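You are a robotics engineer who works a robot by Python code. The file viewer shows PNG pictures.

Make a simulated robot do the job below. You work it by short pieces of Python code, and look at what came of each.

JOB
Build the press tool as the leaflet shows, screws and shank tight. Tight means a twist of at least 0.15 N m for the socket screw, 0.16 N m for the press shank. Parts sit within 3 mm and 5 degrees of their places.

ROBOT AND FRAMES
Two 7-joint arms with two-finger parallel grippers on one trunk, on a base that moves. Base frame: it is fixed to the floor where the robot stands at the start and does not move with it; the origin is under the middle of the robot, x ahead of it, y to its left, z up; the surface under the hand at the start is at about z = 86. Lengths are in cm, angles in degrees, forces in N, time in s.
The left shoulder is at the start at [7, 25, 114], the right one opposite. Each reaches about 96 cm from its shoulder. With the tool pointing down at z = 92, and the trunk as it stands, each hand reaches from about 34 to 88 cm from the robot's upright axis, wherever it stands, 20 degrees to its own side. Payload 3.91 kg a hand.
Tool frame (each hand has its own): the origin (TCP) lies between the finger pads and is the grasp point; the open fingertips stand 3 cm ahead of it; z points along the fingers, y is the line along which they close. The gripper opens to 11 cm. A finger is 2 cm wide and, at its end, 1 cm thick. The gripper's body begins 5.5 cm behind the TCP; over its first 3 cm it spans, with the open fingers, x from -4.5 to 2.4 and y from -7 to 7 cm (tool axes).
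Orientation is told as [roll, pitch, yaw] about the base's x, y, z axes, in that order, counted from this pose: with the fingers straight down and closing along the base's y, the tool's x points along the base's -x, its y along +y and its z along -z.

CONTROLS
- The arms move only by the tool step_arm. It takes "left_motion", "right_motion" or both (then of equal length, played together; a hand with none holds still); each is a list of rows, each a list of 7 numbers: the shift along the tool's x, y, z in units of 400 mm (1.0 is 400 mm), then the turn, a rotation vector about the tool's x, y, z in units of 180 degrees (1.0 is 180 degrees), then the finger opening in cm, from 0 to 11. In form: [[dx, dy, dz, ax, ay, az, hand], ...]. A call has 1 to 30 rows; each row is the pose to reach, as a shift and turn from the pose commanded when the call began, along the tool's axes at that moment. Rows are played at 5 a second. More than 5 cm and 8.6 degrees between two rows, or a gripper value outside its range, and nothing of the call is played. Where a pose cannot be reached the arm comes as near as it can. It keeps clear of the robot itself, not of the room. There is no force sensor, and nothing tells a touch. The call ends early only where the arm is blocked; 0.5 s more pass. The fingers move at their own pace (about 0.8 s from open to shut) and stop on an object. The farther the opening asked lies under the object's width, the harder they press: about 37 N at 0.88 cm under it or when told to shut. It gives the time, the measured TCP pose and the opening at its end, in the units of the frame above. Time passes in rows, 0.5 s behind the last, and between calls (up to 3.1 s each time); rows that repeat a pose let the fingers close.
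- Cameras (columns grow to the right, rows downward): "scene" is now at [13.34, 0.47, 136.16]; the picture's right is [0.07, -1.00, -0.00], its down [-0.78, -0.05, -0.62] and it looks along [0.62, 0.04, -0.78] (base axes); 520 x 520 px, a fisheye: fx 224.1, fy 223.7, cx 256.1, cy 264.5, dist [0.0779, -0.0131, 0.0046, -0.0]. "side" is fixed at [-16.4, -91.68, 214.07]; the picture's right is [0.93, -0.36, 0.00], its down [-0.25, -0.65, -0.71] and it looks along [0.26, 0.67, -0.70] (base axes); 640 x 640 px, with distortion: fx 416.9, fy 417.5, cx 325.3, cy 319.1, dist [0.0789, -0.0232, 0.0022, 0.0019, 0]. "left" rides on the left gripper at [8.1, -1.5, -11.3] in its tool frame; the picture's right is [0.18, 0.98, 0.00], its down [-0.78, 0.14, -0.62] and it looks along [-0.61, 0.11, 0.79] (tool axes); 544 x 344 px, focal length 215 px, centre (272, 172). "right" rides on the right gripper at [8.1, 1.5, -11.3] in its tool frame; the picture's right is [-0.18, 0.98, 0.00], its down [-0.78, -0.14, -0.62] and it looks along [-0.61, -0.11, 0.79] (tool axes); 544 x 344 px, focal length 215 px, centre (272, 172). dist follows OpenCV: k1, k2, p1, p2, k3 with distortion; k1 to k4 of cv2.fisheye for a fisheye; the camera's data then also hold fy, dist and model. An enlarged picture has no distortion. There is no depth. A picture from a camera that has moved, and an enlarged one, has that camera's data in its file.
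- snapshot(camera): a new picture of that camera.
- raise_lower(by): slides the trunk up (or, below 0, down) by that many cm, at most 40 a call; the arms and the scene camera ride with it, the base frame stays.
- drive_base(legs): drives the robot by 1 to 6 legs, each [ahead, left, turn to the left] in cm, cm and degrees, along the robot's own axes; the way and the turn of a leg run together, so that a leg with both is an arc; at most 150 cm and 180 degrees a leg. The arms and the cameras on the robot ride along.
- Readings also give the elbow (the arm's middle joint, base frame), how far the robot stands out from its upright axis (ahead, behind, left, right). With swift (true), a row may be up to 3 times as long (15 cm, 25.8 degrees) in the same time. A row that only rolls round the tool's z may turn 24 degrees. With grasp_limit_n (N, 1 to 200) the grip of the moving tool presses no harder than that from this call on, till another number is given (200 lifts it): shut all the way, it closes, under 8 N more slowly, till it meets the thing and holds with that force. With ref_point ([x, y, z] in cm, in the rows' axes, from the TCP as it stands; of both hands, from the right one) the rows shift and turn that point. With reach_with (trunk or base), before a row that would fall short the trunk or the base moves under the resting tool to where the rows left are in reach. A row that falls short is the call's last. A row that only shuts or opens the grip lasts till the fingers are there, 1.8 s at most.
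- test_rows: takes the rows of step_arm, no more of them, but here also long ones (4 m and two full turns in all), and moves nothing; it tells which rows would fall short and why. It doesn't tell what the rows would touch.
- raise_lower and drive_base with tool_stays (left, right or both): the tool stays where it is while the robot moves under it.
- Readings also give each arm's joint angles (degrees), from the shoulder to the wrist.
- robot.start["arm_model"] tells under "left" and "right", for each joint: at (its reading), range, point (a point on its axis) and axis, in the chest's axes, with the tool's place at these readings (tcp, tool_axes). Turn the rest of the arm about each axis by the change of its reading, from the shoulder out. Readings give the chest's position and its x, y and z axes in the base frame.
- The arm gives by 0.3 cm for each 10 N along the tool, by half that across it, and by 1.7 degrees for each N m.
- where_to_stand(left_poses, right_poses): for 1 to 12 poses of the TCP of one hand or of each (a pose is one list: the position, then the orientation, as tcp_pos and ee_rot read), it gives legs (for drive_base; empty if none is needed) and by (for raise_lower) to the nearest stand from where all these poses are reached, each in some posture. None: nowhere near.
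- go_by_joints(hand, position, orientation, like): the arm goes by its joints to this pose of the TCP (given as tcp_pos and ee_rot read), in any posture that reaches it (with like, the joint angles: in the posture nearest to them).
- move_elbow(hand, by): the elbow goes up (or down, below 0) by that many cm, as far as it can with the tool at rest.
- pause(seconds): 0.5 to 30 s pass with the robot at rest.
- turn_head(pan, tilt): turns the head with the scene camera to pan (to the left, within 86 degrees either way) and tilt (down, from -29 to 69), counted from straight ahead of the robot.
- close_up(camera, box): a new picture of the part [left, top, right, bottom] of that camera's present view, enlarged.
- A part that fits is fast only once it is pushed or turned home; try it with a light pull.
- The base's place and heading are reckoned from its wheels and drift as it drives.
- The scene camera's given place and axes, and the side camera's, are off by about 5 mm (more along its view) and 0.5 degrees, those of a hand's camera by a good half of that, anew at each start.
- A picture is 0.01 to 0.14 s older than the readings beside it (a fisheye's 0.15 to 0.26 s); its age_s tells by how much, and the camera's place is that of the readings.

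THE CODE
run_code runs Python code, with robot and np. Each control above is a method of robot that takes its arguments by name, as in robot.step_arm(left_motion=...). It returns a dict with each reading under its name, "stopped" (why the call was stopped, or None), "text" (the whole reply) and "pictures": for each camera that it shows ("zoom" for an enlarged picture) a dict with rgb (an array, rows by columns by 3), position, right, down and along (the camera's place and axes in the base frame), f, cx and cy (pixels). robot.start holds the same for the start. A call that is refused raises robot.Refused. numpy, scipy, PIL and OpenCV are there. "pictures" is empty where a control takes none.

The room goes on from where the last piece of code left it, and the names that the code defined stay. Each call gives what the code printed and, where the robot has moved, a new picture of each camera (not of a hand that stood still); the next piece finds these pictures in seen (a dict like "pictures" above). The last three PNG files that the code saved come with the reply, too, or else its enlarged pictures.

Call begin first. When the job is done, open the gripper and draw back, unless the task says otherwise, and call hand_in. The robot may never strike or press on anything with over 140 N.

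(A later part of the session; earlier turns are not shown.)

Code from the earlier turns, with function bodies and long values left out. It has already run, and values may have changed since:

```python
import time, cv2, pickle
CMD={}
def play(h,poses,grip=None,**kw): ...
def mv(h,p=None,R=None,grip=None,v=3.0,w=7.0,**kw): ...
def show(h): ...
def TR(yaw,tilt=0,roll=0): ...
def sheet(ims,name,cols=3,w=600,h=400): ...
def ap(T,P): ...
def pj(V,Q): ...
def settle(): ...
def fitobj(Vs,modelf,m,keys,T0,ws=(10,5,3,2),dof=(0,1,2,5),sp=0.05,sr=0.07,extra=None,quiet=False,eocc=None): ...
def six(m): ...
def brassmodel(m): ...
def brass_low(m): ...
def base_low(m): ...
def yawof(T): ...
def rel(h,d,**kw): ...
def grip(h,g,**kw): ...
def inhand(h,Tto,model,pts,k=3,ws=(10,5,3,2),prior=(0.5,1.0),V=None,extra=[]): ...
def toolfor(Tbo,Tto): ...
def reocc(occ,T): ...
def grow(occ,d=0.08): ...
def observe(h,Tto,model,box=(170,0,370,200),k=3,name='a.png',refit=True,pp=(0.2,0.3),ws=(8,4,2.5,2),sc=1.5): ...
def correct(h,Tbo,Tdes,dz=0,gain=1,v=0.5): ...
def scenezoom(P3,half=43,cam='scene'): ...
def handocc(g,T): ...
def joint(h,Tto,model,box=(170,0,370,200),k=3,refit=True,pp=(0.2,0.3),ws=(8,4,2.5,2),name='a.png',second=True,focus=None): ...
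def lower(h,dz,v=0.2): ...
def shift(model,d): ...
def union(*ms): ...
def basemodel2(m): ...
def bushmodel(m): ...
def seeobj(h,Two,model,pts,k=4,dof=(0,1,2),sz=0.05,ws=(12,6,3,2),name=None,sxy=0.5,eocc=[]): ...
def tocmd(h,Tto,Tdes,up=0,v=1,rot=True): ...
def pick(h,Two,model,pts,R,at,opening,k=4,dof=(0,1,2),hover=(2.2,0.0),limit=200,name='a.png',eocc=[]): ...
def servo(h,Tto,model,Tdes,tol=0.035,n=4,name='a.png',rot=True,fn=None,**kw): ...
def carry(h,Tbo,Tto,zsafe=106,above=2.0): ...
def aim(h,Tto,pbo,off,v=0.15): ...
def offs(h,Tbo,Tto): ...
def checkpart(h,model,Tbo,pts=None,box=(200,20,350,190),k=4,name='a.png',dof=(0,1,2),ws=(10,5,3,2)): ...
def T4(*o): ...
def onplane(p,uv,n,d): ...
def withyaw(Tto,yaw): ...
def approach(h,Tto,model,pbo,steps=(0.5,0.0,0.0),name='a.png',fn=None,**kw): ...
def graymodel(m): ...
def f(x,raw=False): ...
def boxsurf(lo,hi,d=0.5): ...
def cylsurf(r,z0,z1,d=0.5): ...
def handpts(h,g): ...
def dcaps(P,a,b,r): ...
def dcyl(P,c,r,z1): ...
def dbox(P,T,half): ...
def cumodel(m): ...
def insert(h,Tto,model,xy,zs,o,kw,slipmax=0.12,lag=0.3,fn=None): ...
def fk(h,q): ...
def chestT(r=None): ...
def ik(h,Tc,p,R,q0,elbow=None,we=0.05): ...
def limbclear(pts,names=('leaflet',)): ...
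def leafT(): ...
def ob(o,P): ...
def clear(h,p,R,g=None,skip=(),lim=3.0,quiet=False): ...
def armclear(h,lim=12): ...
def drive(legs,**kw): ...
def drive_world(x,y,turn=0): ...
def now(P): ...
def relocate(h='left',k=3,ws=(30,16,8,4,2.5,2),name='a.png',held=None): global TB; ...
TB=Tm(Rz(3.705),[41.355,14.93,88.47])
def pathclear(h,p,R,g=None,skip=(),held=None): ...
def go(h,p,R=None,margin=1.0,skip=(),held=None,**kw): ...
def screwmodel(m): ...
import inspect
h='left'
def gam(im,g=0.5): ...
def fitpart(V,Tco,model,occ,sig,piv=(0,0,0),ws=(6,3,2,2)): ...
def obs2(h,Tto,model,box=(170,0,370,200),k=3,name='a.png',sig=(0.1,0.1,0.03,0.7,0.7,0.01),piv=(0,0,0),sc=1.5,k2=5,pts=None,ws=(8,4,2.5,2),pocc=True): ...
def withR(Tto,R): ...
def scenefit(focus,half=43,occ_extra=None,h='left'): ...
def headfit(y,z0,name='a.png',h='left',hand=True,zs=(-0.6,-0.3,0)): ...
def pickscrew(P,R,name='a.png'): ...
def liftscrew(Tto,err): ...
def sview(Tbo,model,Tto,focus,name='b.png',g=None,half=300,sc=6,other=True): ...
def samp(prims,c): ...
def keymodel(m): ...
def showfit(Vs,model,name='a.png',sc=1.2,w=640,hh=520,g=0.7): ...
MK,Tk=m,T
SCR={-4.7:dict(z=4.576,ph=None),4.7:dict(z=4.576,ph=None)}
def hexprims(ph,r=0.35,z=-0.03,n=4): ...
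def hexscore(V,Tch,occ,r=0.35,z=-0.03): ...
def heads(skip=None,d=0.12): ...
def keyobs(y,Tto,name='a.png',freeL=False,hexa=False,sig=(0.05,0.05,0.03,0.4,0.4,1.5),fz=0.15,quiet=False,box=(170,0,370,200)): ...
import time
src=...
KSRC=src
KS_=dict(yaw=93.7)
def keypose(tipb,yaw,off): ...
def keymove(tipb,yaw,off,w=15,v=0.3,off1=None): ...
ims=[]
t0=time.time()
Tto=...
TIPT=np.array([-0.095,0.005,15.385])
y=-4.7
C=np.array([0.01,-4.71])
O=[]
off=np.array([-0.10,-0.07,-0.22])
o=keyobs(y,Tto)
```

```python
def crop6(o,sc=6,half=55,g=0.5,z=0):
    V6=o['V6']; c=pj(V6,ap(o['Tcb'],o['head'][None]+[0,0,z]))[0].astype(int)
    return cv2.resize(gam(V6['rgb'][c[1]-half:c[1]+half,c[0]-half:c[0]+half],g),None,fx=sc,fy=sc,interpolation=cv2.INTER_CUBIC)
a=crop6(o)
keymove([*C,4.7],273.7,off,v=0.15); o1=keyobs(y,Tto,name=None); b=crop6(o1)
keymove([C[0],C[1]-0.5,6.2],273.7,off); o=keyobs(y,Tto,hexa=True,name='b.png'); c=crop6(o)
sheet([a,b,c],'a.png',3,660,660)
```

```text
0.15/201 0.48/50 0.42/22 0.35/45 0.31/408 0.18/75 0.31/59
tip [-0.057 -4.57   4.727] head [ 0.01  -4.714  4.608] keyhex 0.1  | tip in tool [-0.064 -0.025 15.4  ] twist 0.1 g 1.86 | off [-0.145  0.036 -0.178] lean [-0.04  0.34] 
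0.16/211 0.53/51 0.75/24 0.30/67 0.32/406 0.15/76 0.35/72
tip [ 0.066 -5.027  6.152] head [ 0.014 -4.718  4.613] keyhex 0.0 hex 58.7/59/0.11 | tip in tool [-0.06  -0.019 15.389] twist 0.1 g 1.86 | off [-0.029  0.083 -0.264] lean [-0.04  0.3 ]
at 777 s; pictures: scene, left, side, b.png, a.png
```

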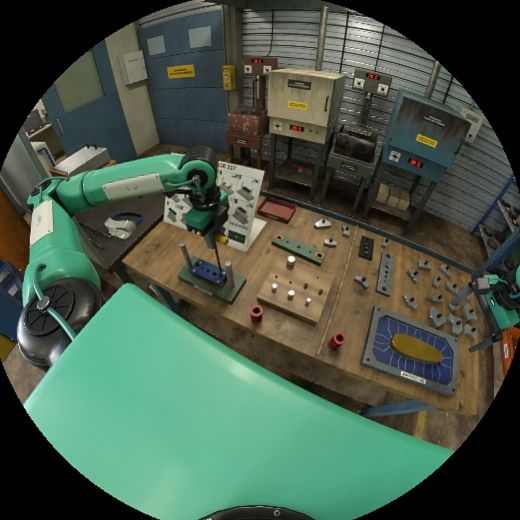

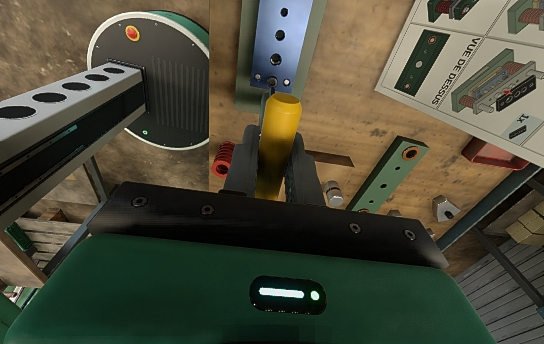

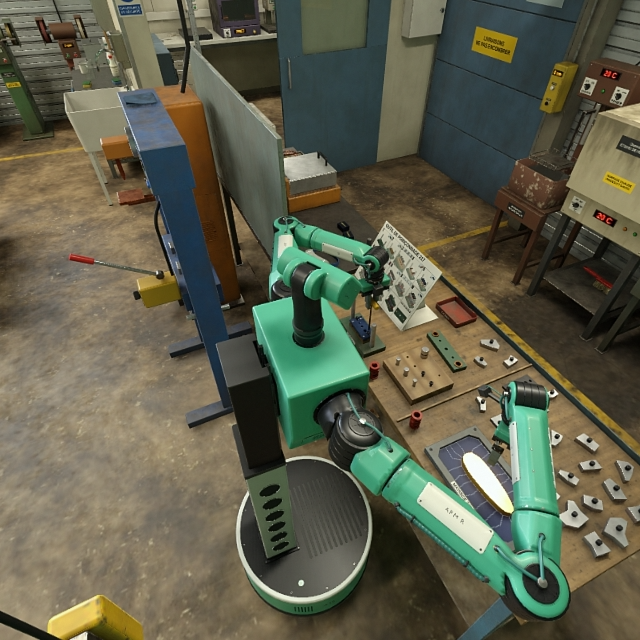

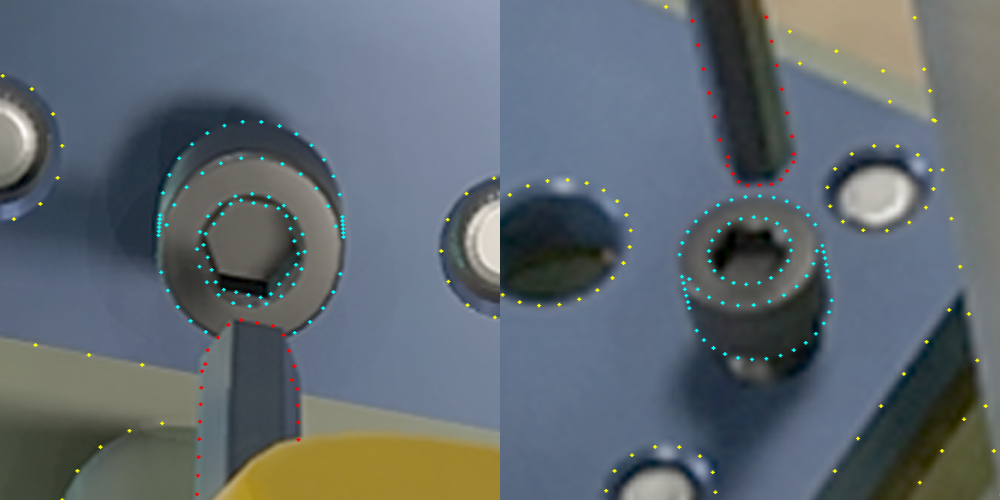

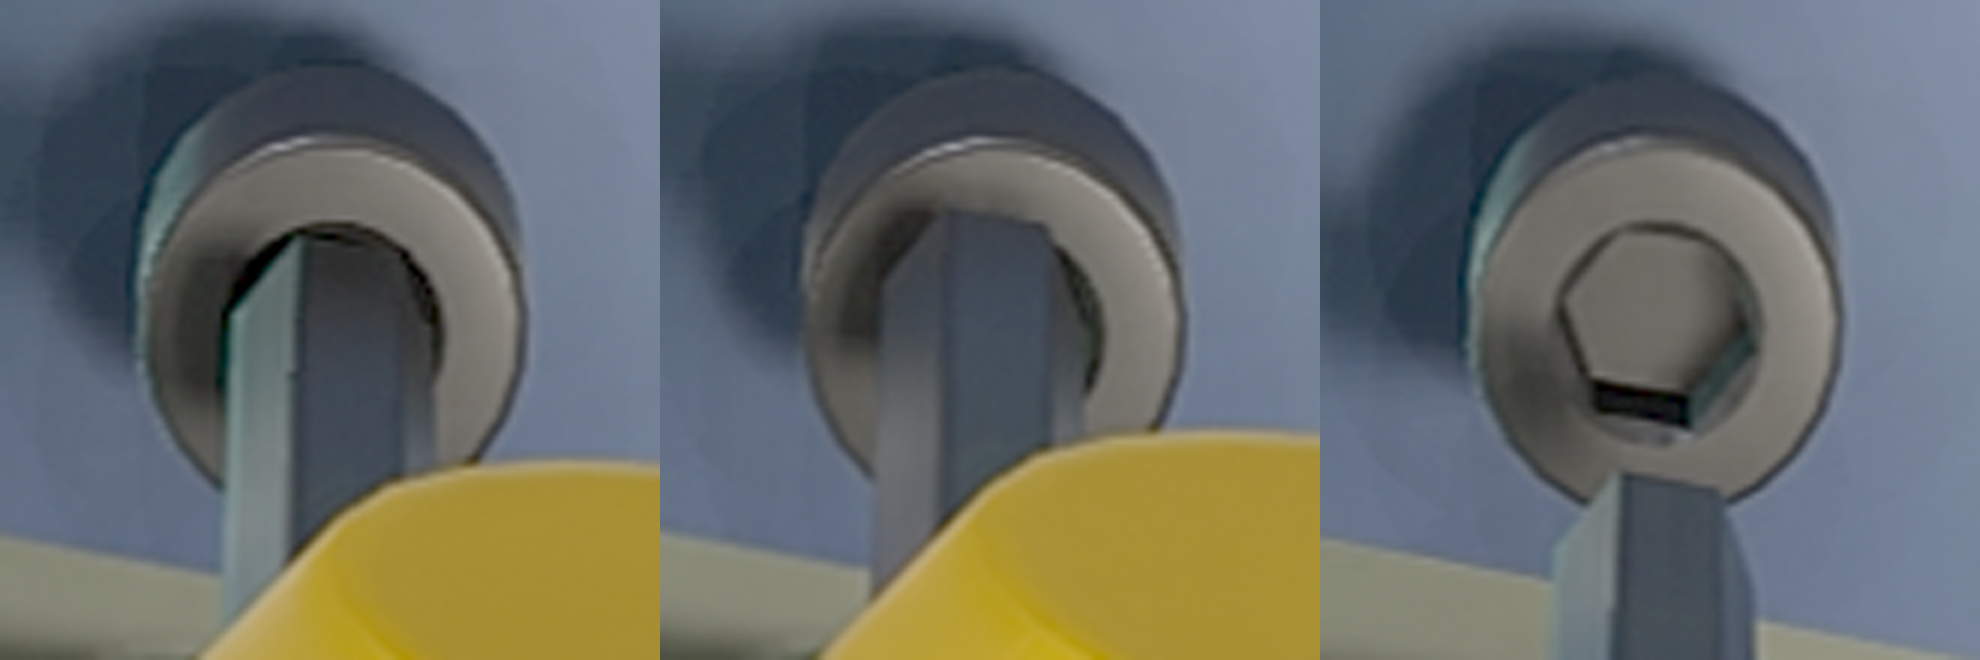

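```python
MK['rh']=0.335; KM=keymodel(MK)
KSRC=KSRC.replace("reocc([('y',(0,0),0.65,-0.8,0.05)],inv(Th)@Tbo)","reocc([('y',(0,0),0.65,-0.8,-0.16)],inv(Th)@Tbo)"); exec(KSRC)
o=keyobs(y,Tto,name=None); Tto=o['Tto']; TIPT=o['tipt'].copy(); off=np.array([-0.07,0.04,-0.22])
keymove([*C,4.75],273.7,off,v=0.2); o=keyobs(y,Tto,name=None); a=crop6(o); off=o['off']
keymove([*C,4.42],273.7,off,v=0.08); o=keyobs(y,Tto,name=None); b=crop6(o); show(h)
def dither(tipb,yaw,off,rad=0.15,dy=5,n=24,turns=2):
    P=[]; t=ap(TB,tipb)-np.array(off)
    for s in np.arange(1,n+1)/n:
        a=2*np.pi*turns*s; r=rad*np.sin(np.pi*s)**0.5 if s<1 else 0; R=TR(yaw+dy*np.sin(2*np.pi*3*s)); P.append((t+[r*np.cos(a),r*np.sin(a),0]-R@TIPT,R))
    play(h,P); KS_['yaw']=yaw; settle()
dither([*C,4.38],273.7,off,0.2); o=keyobs(y,Tto,name='b.png'); c=crop6(o); show(h)
sheet([a,b,c],'a.png',3,660,660)
```

```text
0.16/213 0.46/51 0.25/25 0.29/67 0.31/405 0.32/76 0.33/72
tip [ 0.066 -5.041  6.153] head [ 0.014 -4.718  4.611] keyhex 0.0  | tip in tool [-0.075 -0.018 15.388] twist 0.0 g 1.86 | off [-0.03   0.084 -0.264] lean [-0.06  0.37] 
0.15/201 0.46/50 0.20/24 0.34/54 0.29/406 0.41/77 0.31/55
tip [-0.063 -4.808  4.737] head [ 0.015 -4.712  4.631] keyhex 0.1  | tip in tool [-0.078 -0.019 15.395] twist 0.1 g 1.86 | off [-0.136 -0.059 -0.226] lean [-0.02  0.49] 
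0.19/197 0.49/50 0.32/24 0.25/54 0.30/406 0.29/75 0.34/58
tip [ 0.016 -4.727  4.505] head [ 0.008 -4.713  4.618] keyhex 60.0  | tip in tool [-0.073 -0.032 15.391] twist 0.1 g 1.86 | off [-0.115 -0.076 -0.139] lean [0.37 0.46] 
left t 781.4 p [ 41.68  10.29 108.31] rpy [-0.3, -0.1, -86.5] g 1.86 | m-c [-0.139 -0.076 -0.194] [-0.12  0.29 -0.2 ] | q [80.8, 75.9, -81.4, 131.2, -91.6, 91.2, 148.7] el [18.76, 39.49, 126.65] chest [0.59, -23.86, 128.32]
0.14/200 0.48/50 0.27/22 0.31/54 0.33/408 0.36/76 0.27/56
tip [ 0.029 -4.734  4.51 ] head [ 0.015 -4.713  4.619] keyhex 60.0  | tip in tool [-0.141  0.027 15.395] twist 0.1 g 1.86 | off [-0.165 -0.02  -0.089] lean [-0.09  0.65] 
left t 787.0 p [ 41.51  10.32 108.32] rpy [0.0, -0.1, -86.4] g 1.86 | m-c [-0.309 -0.046 -0.144] [-0.1  -0.01 -0.1 ] | q [78.1, 76.1, -79.5, 131.6, -92.8, 91.0, 148.6] el [18.45, 39.67, 126.89] chest [0.54, -23.8, 129.01]
at 787 s; pictures: scene, left, side, b.png, a.png
```

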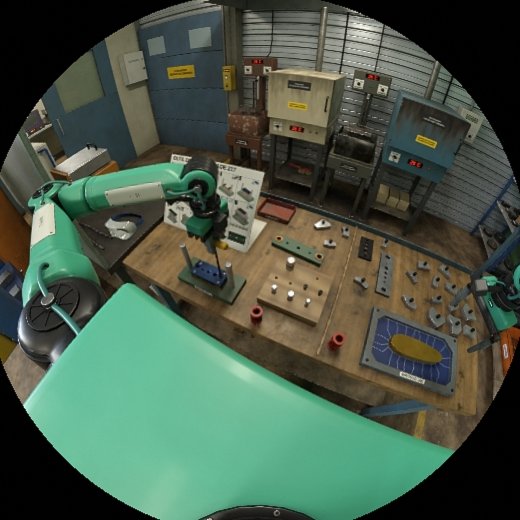

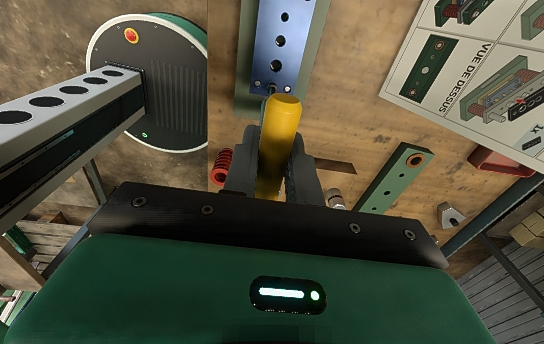

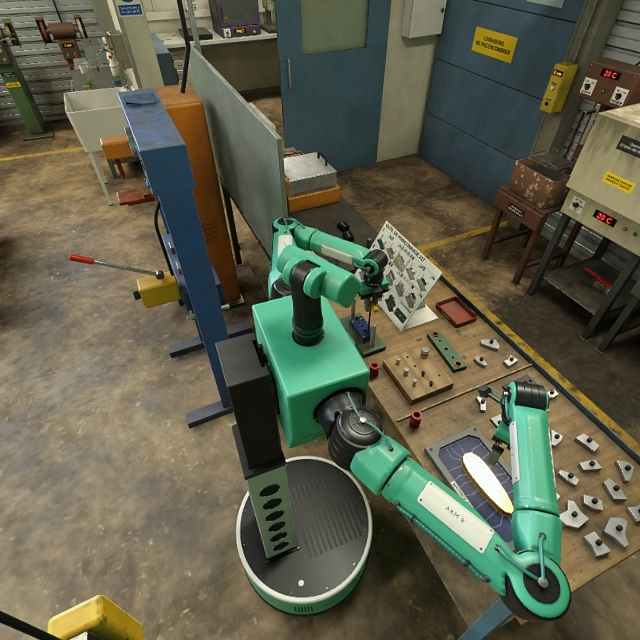

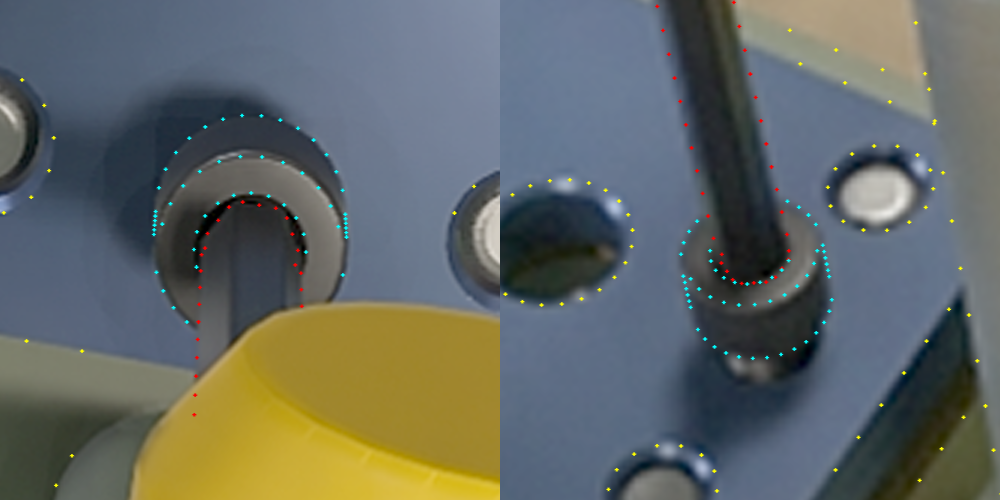

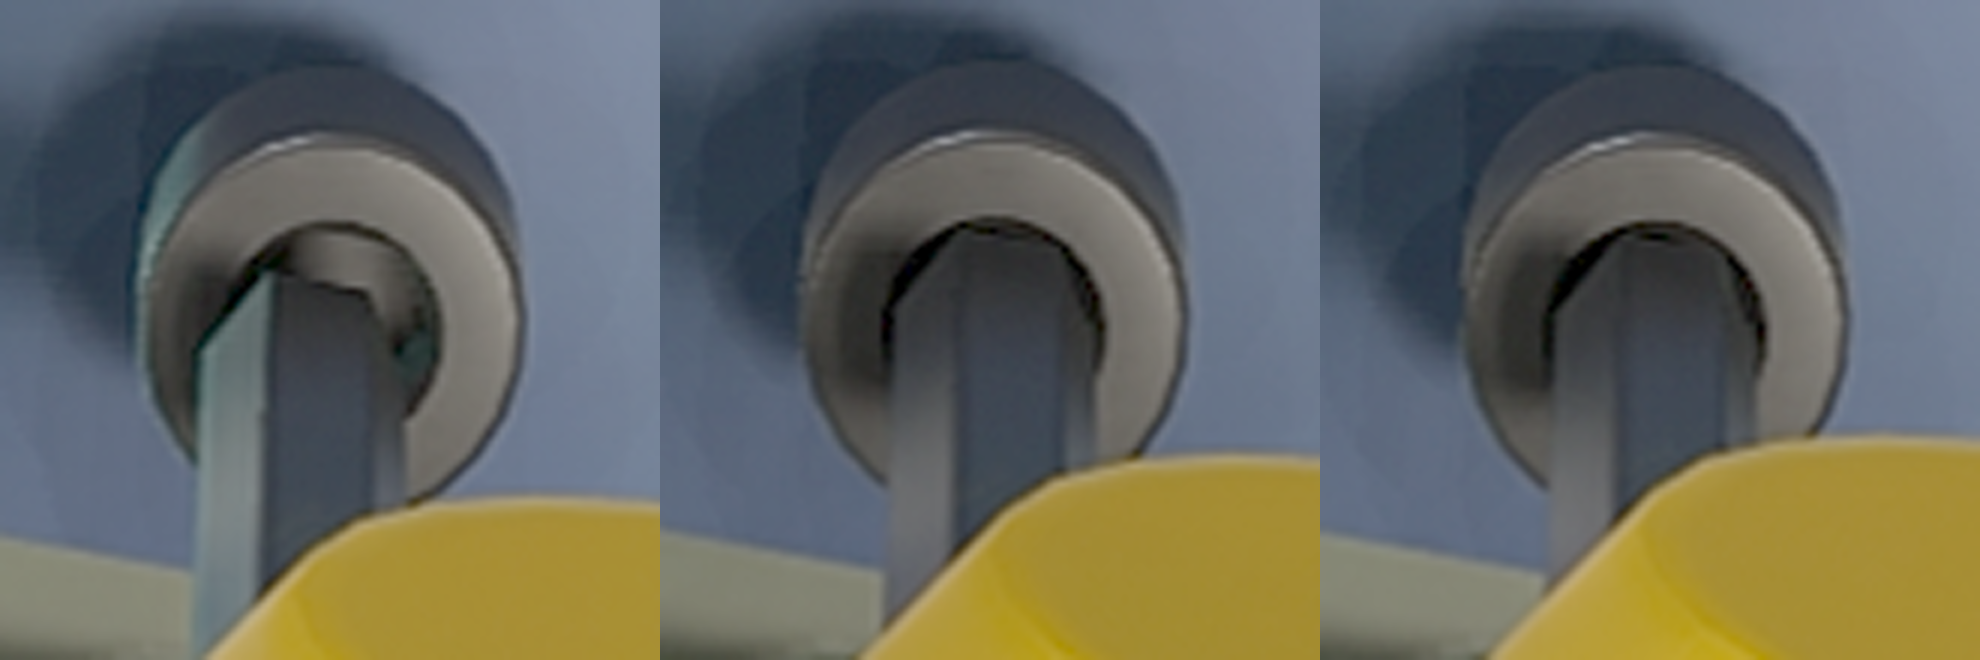

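```python
ims=[]
for yaw in (253.7,233.7):
    keymove([*C,4.25],yaw,off,w=3); show(h)
    o=keyobs(y,Tto,name='b.png'); ims.append(crop6(o))
keymove([*C,5.0],233.7,off,v=0.15); keymove([C[0]+0.3,C[1]-0.3,6.2],233.7,off); o=keyobs(y,Tto,hexa=True,name='b.png'); ims.append(crop6(o))
sheet(ims,'a.png',3,660,660)
```

```text
left t 789.3 p [ 41.62  10.23 108.46] rpy [-0.1, 0.1, -106.3] g 1.86 | m-c [-0.224 -0.127  0.126] [0.12 0.07 0.  ] | q [77.5, 75.7, -78.9, 131.5, -93.0, 91.4, 129.1] el [18.73, 39.74, 126.75] chest [0.5, -23.88, 128.97]
0.17/194 0.95/52 0.33/25 0.47/49 0.26/404 0.22/76 0.25/56
tip [ 0.024 -4.696  4.477] head [ 0.014 -4.712  4.595] keyhex 40.0  | tip in tool [-0.045 -0.046 15.395] twist 0.0 g 1.86 | off [-0.105 -0.081  0.007] lean [0.23 0.07] 
left t 792.2 p [ 41.59  10.2  108.14] rpy [0.0, -0.2, -126.2] g 1.86 | m-c [-0.274 -0.139 -0.194] [-0.16  0.12  0.1 ] | q [76.8, 75.9, -78.3, 131.5, -93.2, 91.1, 109.1] el [18.65, 39.62, 126.89] chest [0.54, -23.84, 128.97]
0.21/236 0.62/51 0.18/13 0.37/53 0.28/401 0.29/55 0.14/57
tip [ 0.008 -4.729  4.286] head [ 0.012 -4.714  4.599] keyhex 20.1  | tip in tool [-0.074 -0.047 15.383] twist -0.2 g 1.86 | off [-0.114 -0.097 -0.195] lean [0.34 0.36] 
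0.25/247 0.40/50 0.21/23 0.32/66 0.27/400 0.27/67 0.33/72
tip [ 0.448 -5.064  6.243] head [ 0.009 -4.718  4.594] keyhex 20.0 hex 57.3/57/0.09 | tip in tool [-0.076 -0.047 15.378] twist -0.2 g 1.86 | off [ 0.03  -0.12  -0.193] lean [0.29 0.52]
at 796 s; pictures: scene, left, side, b.png, a.png
```

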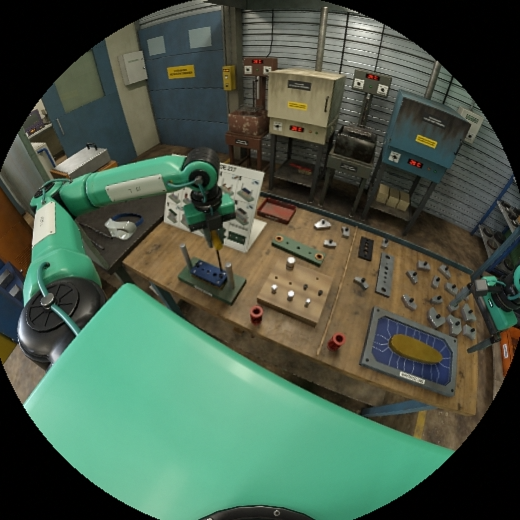

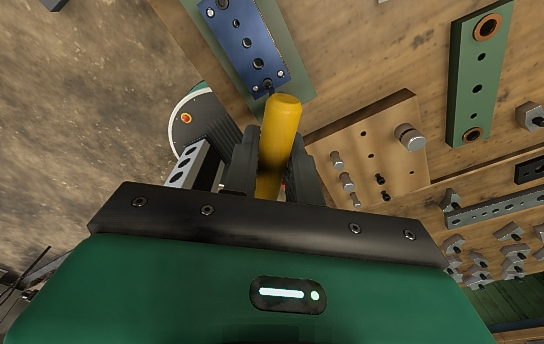

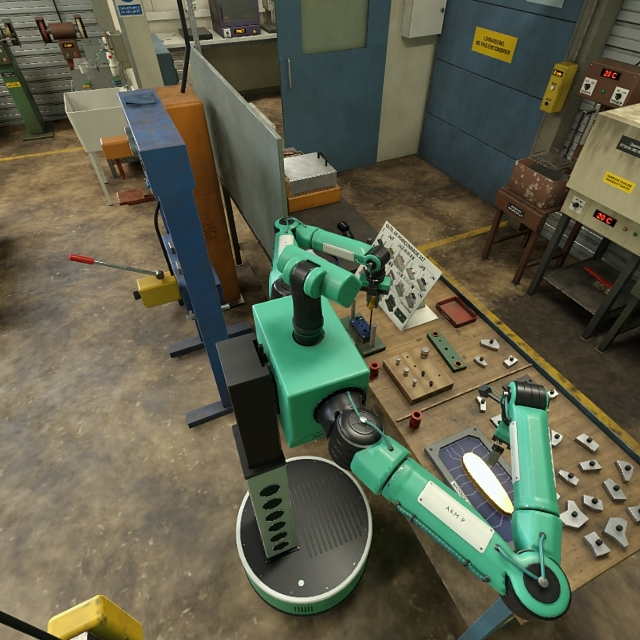

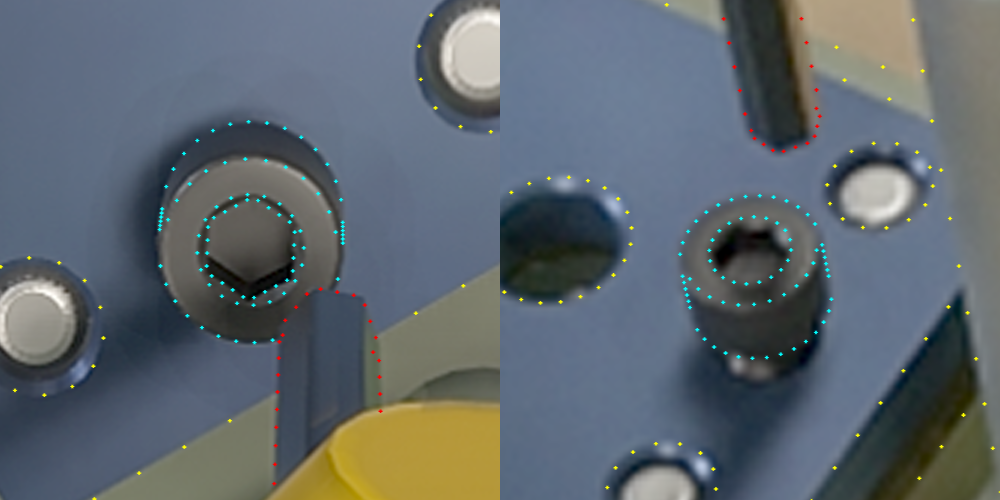

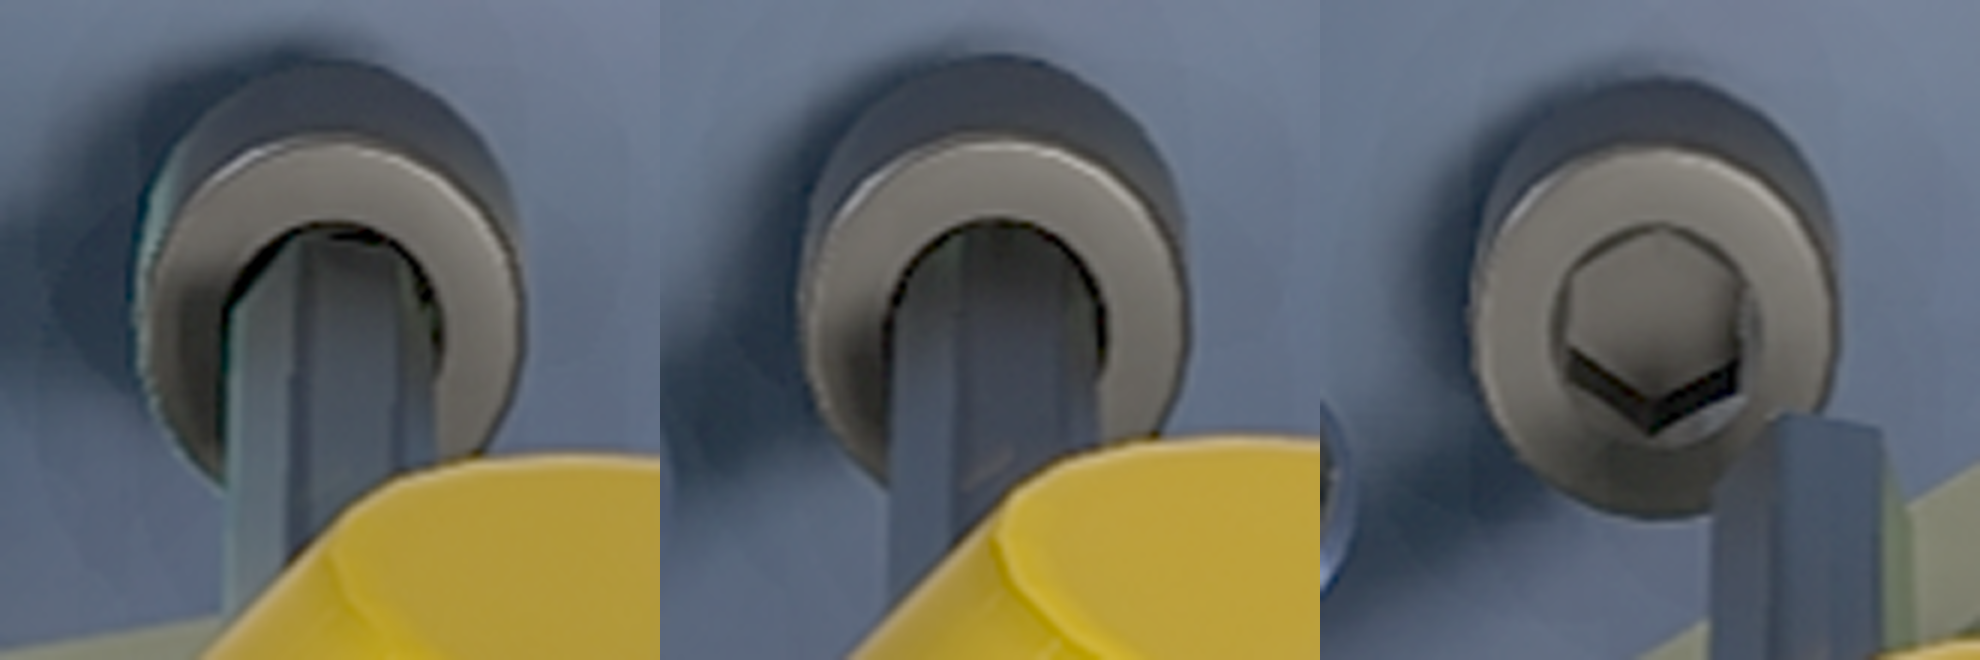

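```python
off=np.array([-0.09,-0.06,-0.21]); TIPT=o['tipt'].copy(); Tto=o['Tto']
keymove([*C,4.85],252,off,v=0.2); o=keyobs(y,Tto,name=None); off=0.5*off+0.5*o['off']
keymove([*C,4.3],252,off,v=0.1); ims=[]
for yaw,z in ((222,4.2),(162,4.17),(72,4.14)):
    keymove([*C,z],yaw,off,w=6); show(h)
    o=keyobs(y,Tto,name='b.png'); ims.append(o['im']); Tto=o['Tto']; SCR[y]['z']=o['head'][2]
    if abs(o['twist'])>1.5: break
sheet(ims,'a.png',2,900,450)
```

```text
0.15/197 0.29/50 0.15/22 0.27/56 0.28/404 0.31/73 0.17/59
tip [ 0.012 -4.687  4.936] head [ 0.017 -4.715  4.61 ] keyhex 38.1  | tip in tool [-0.071 -0.051 15.38 ] twist -0.2 g 1.86 | off [-0.088 -0.044 -0.122] lean [0.24 0.37] 
left t 802.3 p [ 41.58  10.23 108.05] rpy [0.0, 0.1, -137.8] g 1.86 | m-c [-0.266 -0.069 -0.164] [ 0.07 -0.07  0.2 ] | q [74.8, 75.5, -76.4, 131.6, -93.7, 91.7, 97.7] el [19.04, 39.32, 126.26] chest [0.53, -23.86, 128.97]
0.18/251 0.46/50 0.11/14 0.27/53 0.27/401 0.17/54 0.21/50
tip [-0.023 -4.749  4.191] head [ 0.015 -4.713  4.582] keyhex 8.4  | tip in tool [-0.096 -0.068 15.376] twist -0.2 g 1.86 | off [-0.09  -0.095 -0.177] lean [0.45 0.06] 
left t 805.1 p [ 41.75  10.04 108.03] rpy [-0.1, -0.1, 162.2] g 1.86 | m-c [-0.066 -0.174 -0.154] [0.13 0.06 0.2 ] | q [73.3, 75.3, -74.8, 131.6, -93.8, 92.2, 37.7] el [18.86, 39.37, 126.14] chest [0.53, -23.86, 128.97]
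0.23/331 0.53/52 0.43/13 0.28/53 0.26/401 0.22/53 0.24/53
tip [-0.018 -4.711  4.169] head [ 0.009 -4.716  4.569] keyhex 8.3  | tip in tool [-0.088 -0.061 15.369] twist -0.2 g 1.86 | off [-0.11  -0.071 -0.176] lean [ 0.52 -0.38] 
left t 808.9 p [ 41.64  10.26 108.01] rpy [0.0, 0.1, 72.0] g 1.86 | m-c [-0.05   0.036 -0.144] [-0.1   0.03 -0.  ] | q [71.2, 75.5, -72.5, 131.7, -94.1, 92.3, -52.7] el [18.53, 39.05, 125.61] chest [0.53, -23.84, 128.97]
0.21/175 0.34/50 0.67/13 0.28/52 0.27/407 0.29/71 0.31/57
tip [ 0.037 -4.65   4.133] head [ 0.012 -4.706  4.538] keyhex 38.4  | tip in tool [-0.107 -0.    15.374] twist 0.0 g 1.86 | off [-0.031 -0.034 -0.177] lean [-0.2  -0.38]
at 809 s; pictures: scene, left, side, b.png, a.png
```

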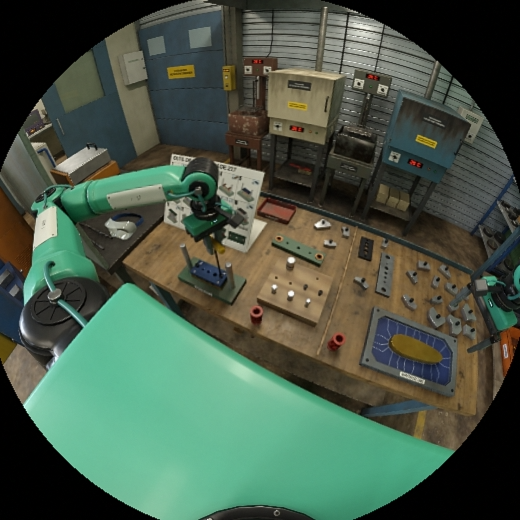

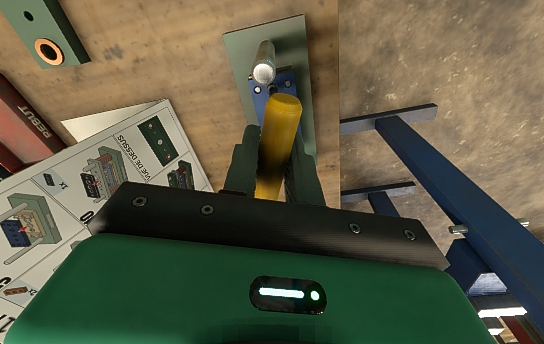

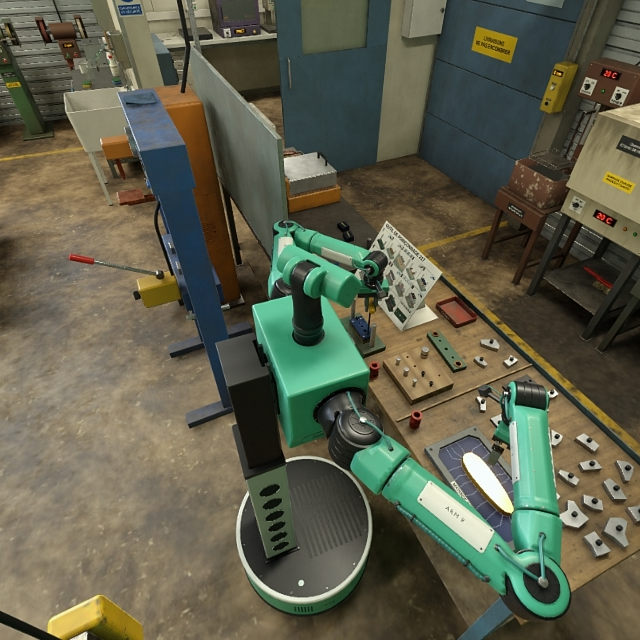

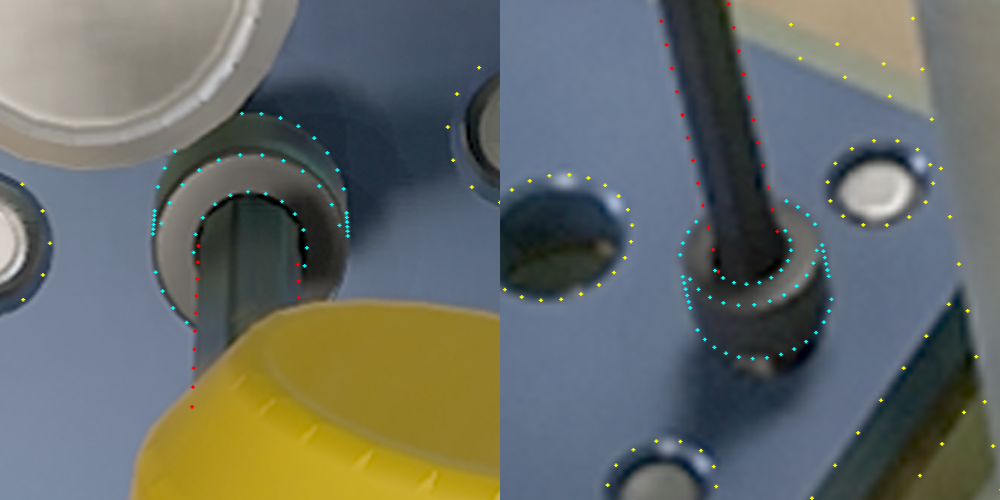

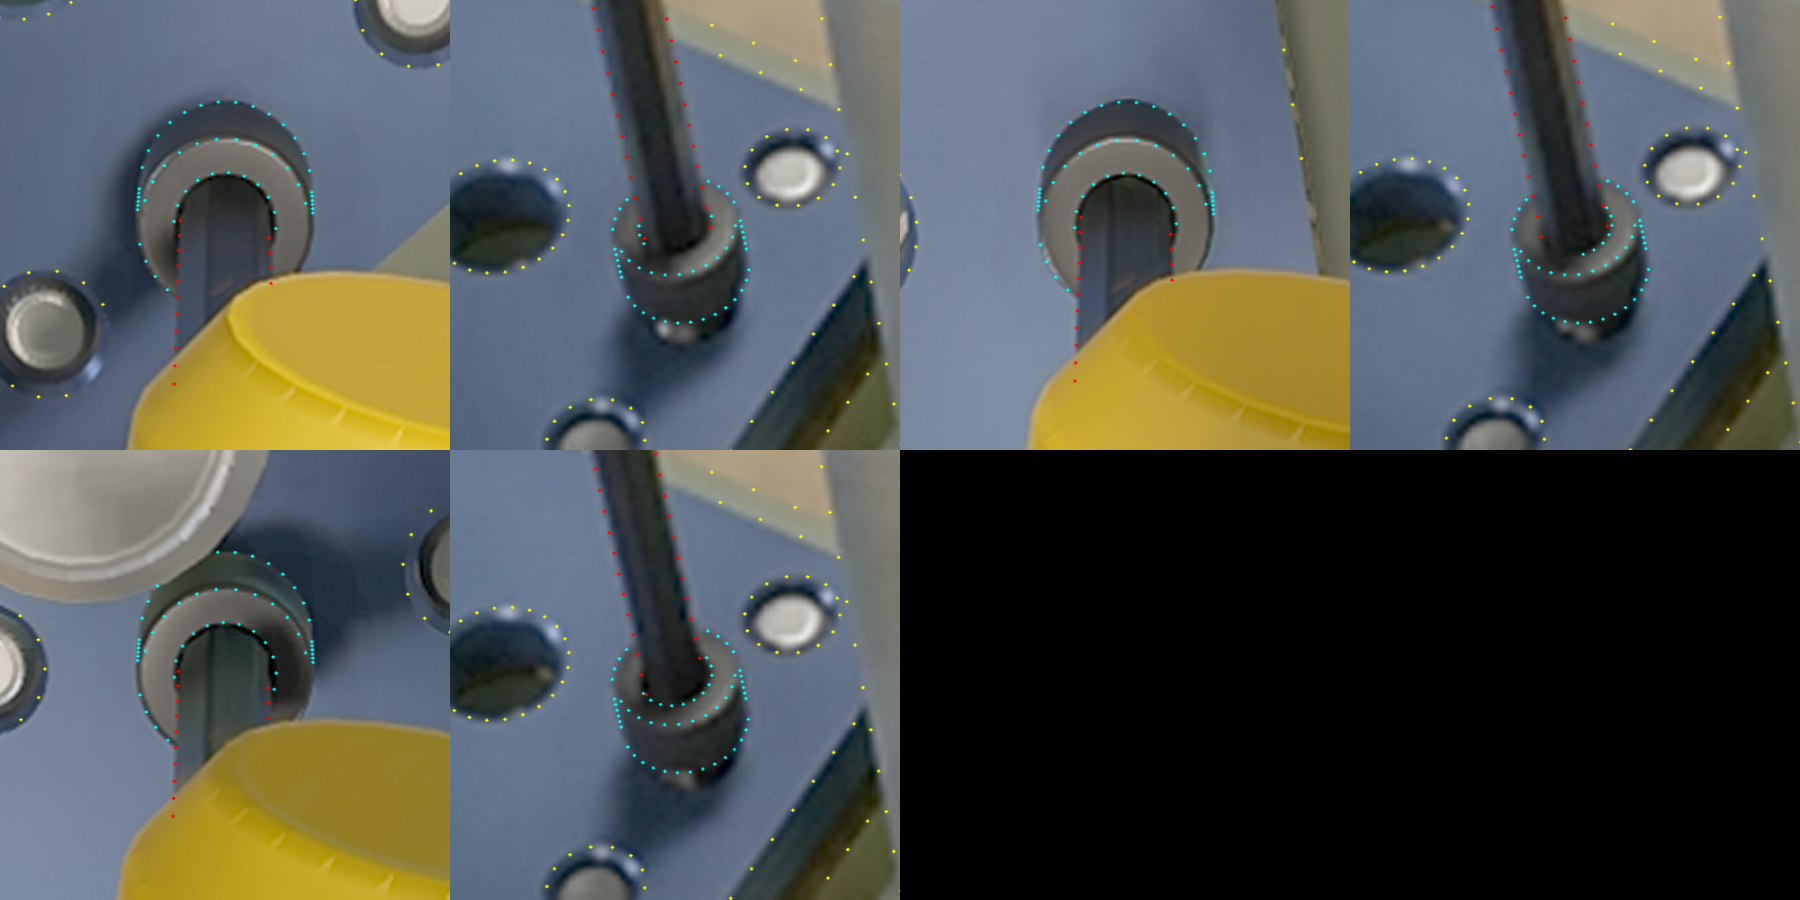

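```python
PITCH=0.125; KO=dict(off=np.array([-0.09,-0.06,-0.18]),Tto=Tto,log=[])
def kobs(y,**kw):
    global TIPT
    o=keyobs(y,KO['Tto'],quiet=True,**kw); KO['Tto']=o['Tto']; SCR[y]['z']=o['head'][2]; SCR[y]['c']=o['head'][:2]; KO['o']=o; return o
def turn(y,yb,w=7,depth=0.43,feed=True):
    z=SCR[y]['z']-depth-(PITCH*(KS_['yaw']-yb)/360 if feed else 0)
    keymove([*SCR[y]['c'],z],yb,KO['off'],w=w)
def enter(y,ya=284,lead=40):
    global TIPT
    z=SCR[y]['z']; c=SCR[y]['c']
    keymove([*c,z+0.7],KS_['yaw'],KO['off'],v=0.2); keymove([*c,z+0.7],ya,KO['off'],w=20); keymove([*c,z+0.25],ya,KO['off'],v=0.15)
    for i in range(3):
        o=kobs(y,name=None); TIPT=o['tipt'].copy(); KO['off']=0.4*KO['off']+0.6*o['off']; z=SCR[y]['z']
        if np.hypot(*(o['tip']-o['head'])[:2])<0.1: break
        keymove([*c,z+0.22],ya,KO['off'],v=0.1)
    keymove([*c,z-0.3],ya,KO['off'],v=0.1)
    keymove([*c,z-0.36],ya-lead,KO['off'],w=4)
SCR[y]['c']=C; TIPT=o['tipt'].copy()
turn(y,-36); show(h); o=kobs(y,name=None); ims=[]
for i in range(2):
    enter(y); turn(y,-36); show(h); o=kobs(y,name='b.png'); ims.append(o['im'])
    if o['head'][2]-o['tip'][2]<0.25 or abs(o['twist'])>1.5: print('CHECK'); break
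sheet(ims,'a.png',2,900,450)
```

```text
left t 813.0 p [ 41.69  10.28 107.93] rpy [-0.1, -0.2, -35.9] g 1.86 | m-c [ 0.017 -0.074 -0.165] [-0.2 -0.1  0.1] | q [69.0, 75.5, -70.2, 131.6, -94.3, 92.7, -160.9] el [18.71, 39.43, 125.22] chest [0.53, -23.88, 128.97]
tip [ 0.042 -4.741  4.078] head [ 0.004 -4.72   4.536] keyhex 50.3  | tip in tool [-0.086 -0.028 15.378] twist -0.2 g 1.86 | off [-0.023 -0.079 -0.169] lean [-0.36  0.38] 
tip [-0.054 -4.67   4.699] head [ 0.009 -4.713  4.527] keyhex 10.4  | tip in tool [-0.08  -0.055 15.381] twist 0.1 g 1.86 | off [-0.092 -0.027 -0.26 ] lean [0.12 0.57] 
left t 835.3 p [ 41.7   10.28 107.96] rpy [-0.2, 0.0, -35.9] g 1.86 | m-c [-0.027 -0.078 -0.119] [-0.16  0.12  0.1 ] | q [65.8, 75.1, -66.3, 131.6, -94.3, 94.0, -160.9] el [18.37, 39.36, 124.79] chest [0.65, -23.87, 128.63]
tip [ 0.032 -4.74   4.041] head [ 0.004 -4.72   4.44 ] keyhex 50.4  | tip in tool [-0.089 -0.019 15.385] twist -0.1 g 1.86 | off [-0.094 -0.089 -0.184] lean [-0.2   0.35] 
tip [ 0.069 -4.648  4.72 ] head [ 0.009 -4.715  4.426] keyhex 10.3  | tip in tool [-0.068 -0.021 15.387] twist 0.1 g 1.86 | off [-0.061  0.016 -0.192] lean [-0.03  0.53] 
left t 857.5 p [ 41.47  10.21 107.82] rpy [-0.2, 0.0, -35.8] g 1.86 | m-c [-0.23  -0.079 -0.142] [-0.16  0.12  0.2 ] | q [66.6, 75.2, -67.6, 131.7, -94.6, 93.5, -160.6] el [18.6, 39.29, 125.01] chest [0.72, -23.78, 128.78]
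tip [ 0.02  -4.741  3.9  ] head [ 0.005 -4.723  4.333] keyhex 50.4  | tip in tool [-0.105  0.055 15.391] twist -0.1 g 1.86 | off [-0.136 -0.072 -0.201] lean [-0.38  0.17]
at 857 s; pictures: scene, left, side, b.png, a.png
```

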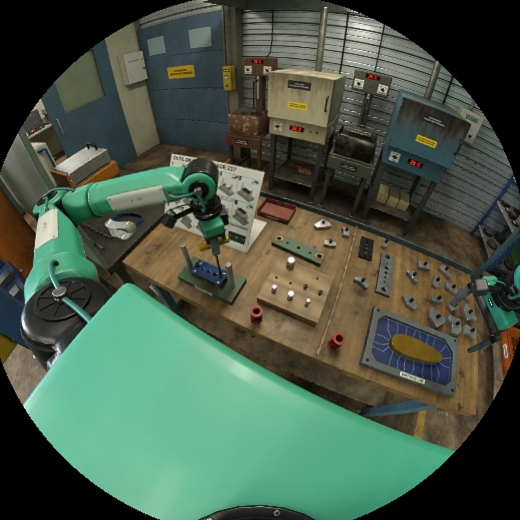

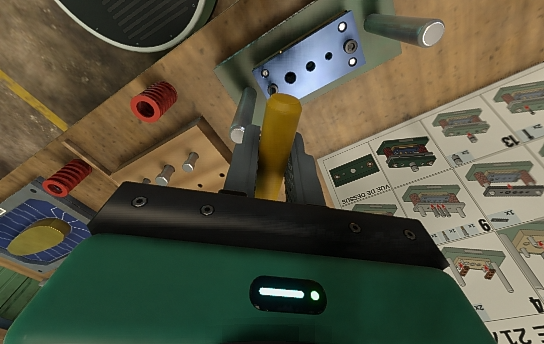

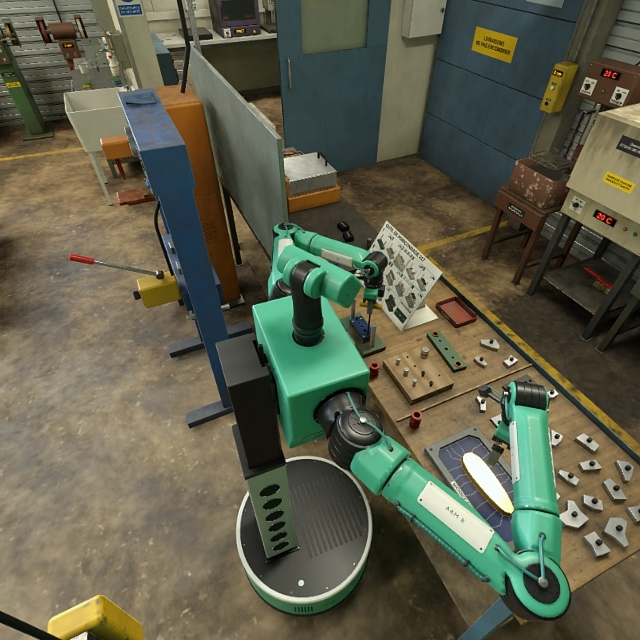

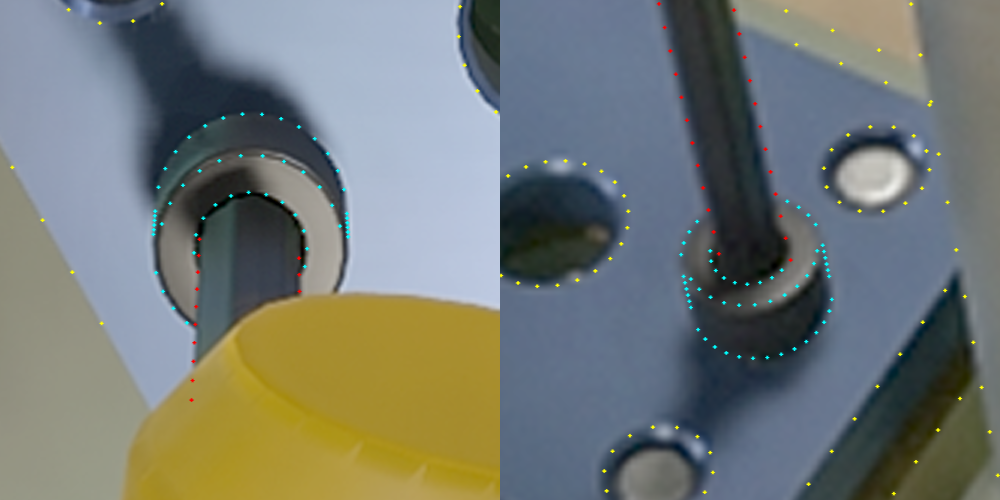

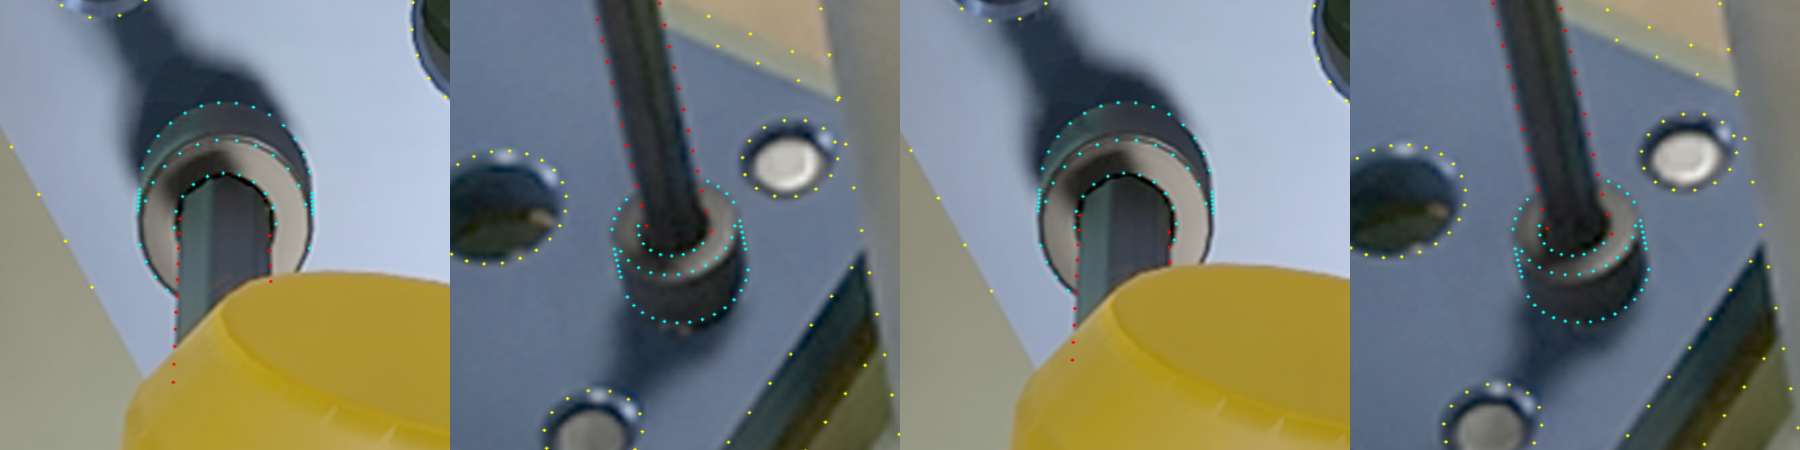

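```python
mv(h,grasp_limit_n=25); settle(); show(h); ims=[]
for i in range(2):
    enter(y); turn(y,-36); show(h); o=kobs(y,name='b.png'); ims.append(o['im'])
    if o['head'][2]-o['tip'][2]<0.25 or abs(o['twist'])>1.5: print('CHECK'); break
```

```text
left t 858.5 p [ 41.59  10.05 107.82] rpy [0.1, 0.2, -35.8] g 1.87 | m-c [-0.11  -0.239 -0.142] [0.2 0.1 0.2] | q [66.6, 75.0, -67.7, 131.9, -94.8, 93.7, -160.4] el [18.66, 39.23, 124.47] chest [0.72, -23.79, 128.78]
tip [ 0.004 -4.701  4.635] head [ 0.01  -4.714  4.324] keyhex 10.6  | tip in tool [-0.087  0.043 15.392] twist 0.1 g 1.87 | off [-0.143  0.018 -0.15 ] lean [-0.25  0.44] 
left t 880.7 p [ 41.53  10.15 107.6 ] rpy [-0.5, -0.1, -35.9] g 1.87 | m-c [-0.159 -0.084 -0.232] [-0.46  0.21  0.1 ] | q [61.4, 74.6, -64.1, 131.4, -96.5, 93.2, -161.1] el [18.53, 39.34, 124.56] chest [0.69, -23.73, 129.94]
tip [ 0.038 -4.747  3.753] head [ 0.006 -4.723  4.234] keyhex 50.4  | tip in tool [ 0.02   0.141 15.394] twist -0.1 g 1.87 | off [-0.056 -0.164 -0.214] lean [-0.24 -0.18] 
tip [ 0.14  -4.698  4.439] head [ 0.013 -4.716  4.213] keyhex 10.6  | tip in tool [ 0.045  0.136 15.394] twist 0.1 g 1.87 | off [-0.041 -0.11  -0.215] lean [-0.6  -0.14] 
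tip [ 0.076 -4.778  4.344] head [ 0.009 -4.717  4.216] keyhex 10.5  | tip in tool [ 0.042  0.139 15.396] twist 0.2 g 1.87 | off [-0.001 -0.111 -0.286] lean [-0.6 -0.1] 
left t 904.0 p [ 41.53  10.21 107.56] rpy [-0.1, -0.5, -35.7] g 1.87 | m-c [-0.12   0.032 -0.245] [-0.37 -0.35  0.3 ] | q [61.8, 75.0, -64.9, 131.9, -97.0, 92.5, -160.5] el [18.19, 39.27, 125.33] chest [0.57, -23.8, 130.09]
tip [ 0.033 -4.74   3.761] head [ 0.001 -4.721  4.128] keyhex 50.6  | tip in tool [-0.002  0.116 15.4  ] twist -0.1 g 1.87 | off [-0.026 -0.068 -0.174] lean [-0.69 -0.05]
at 904 s; pictures: scene, side, b.png
```

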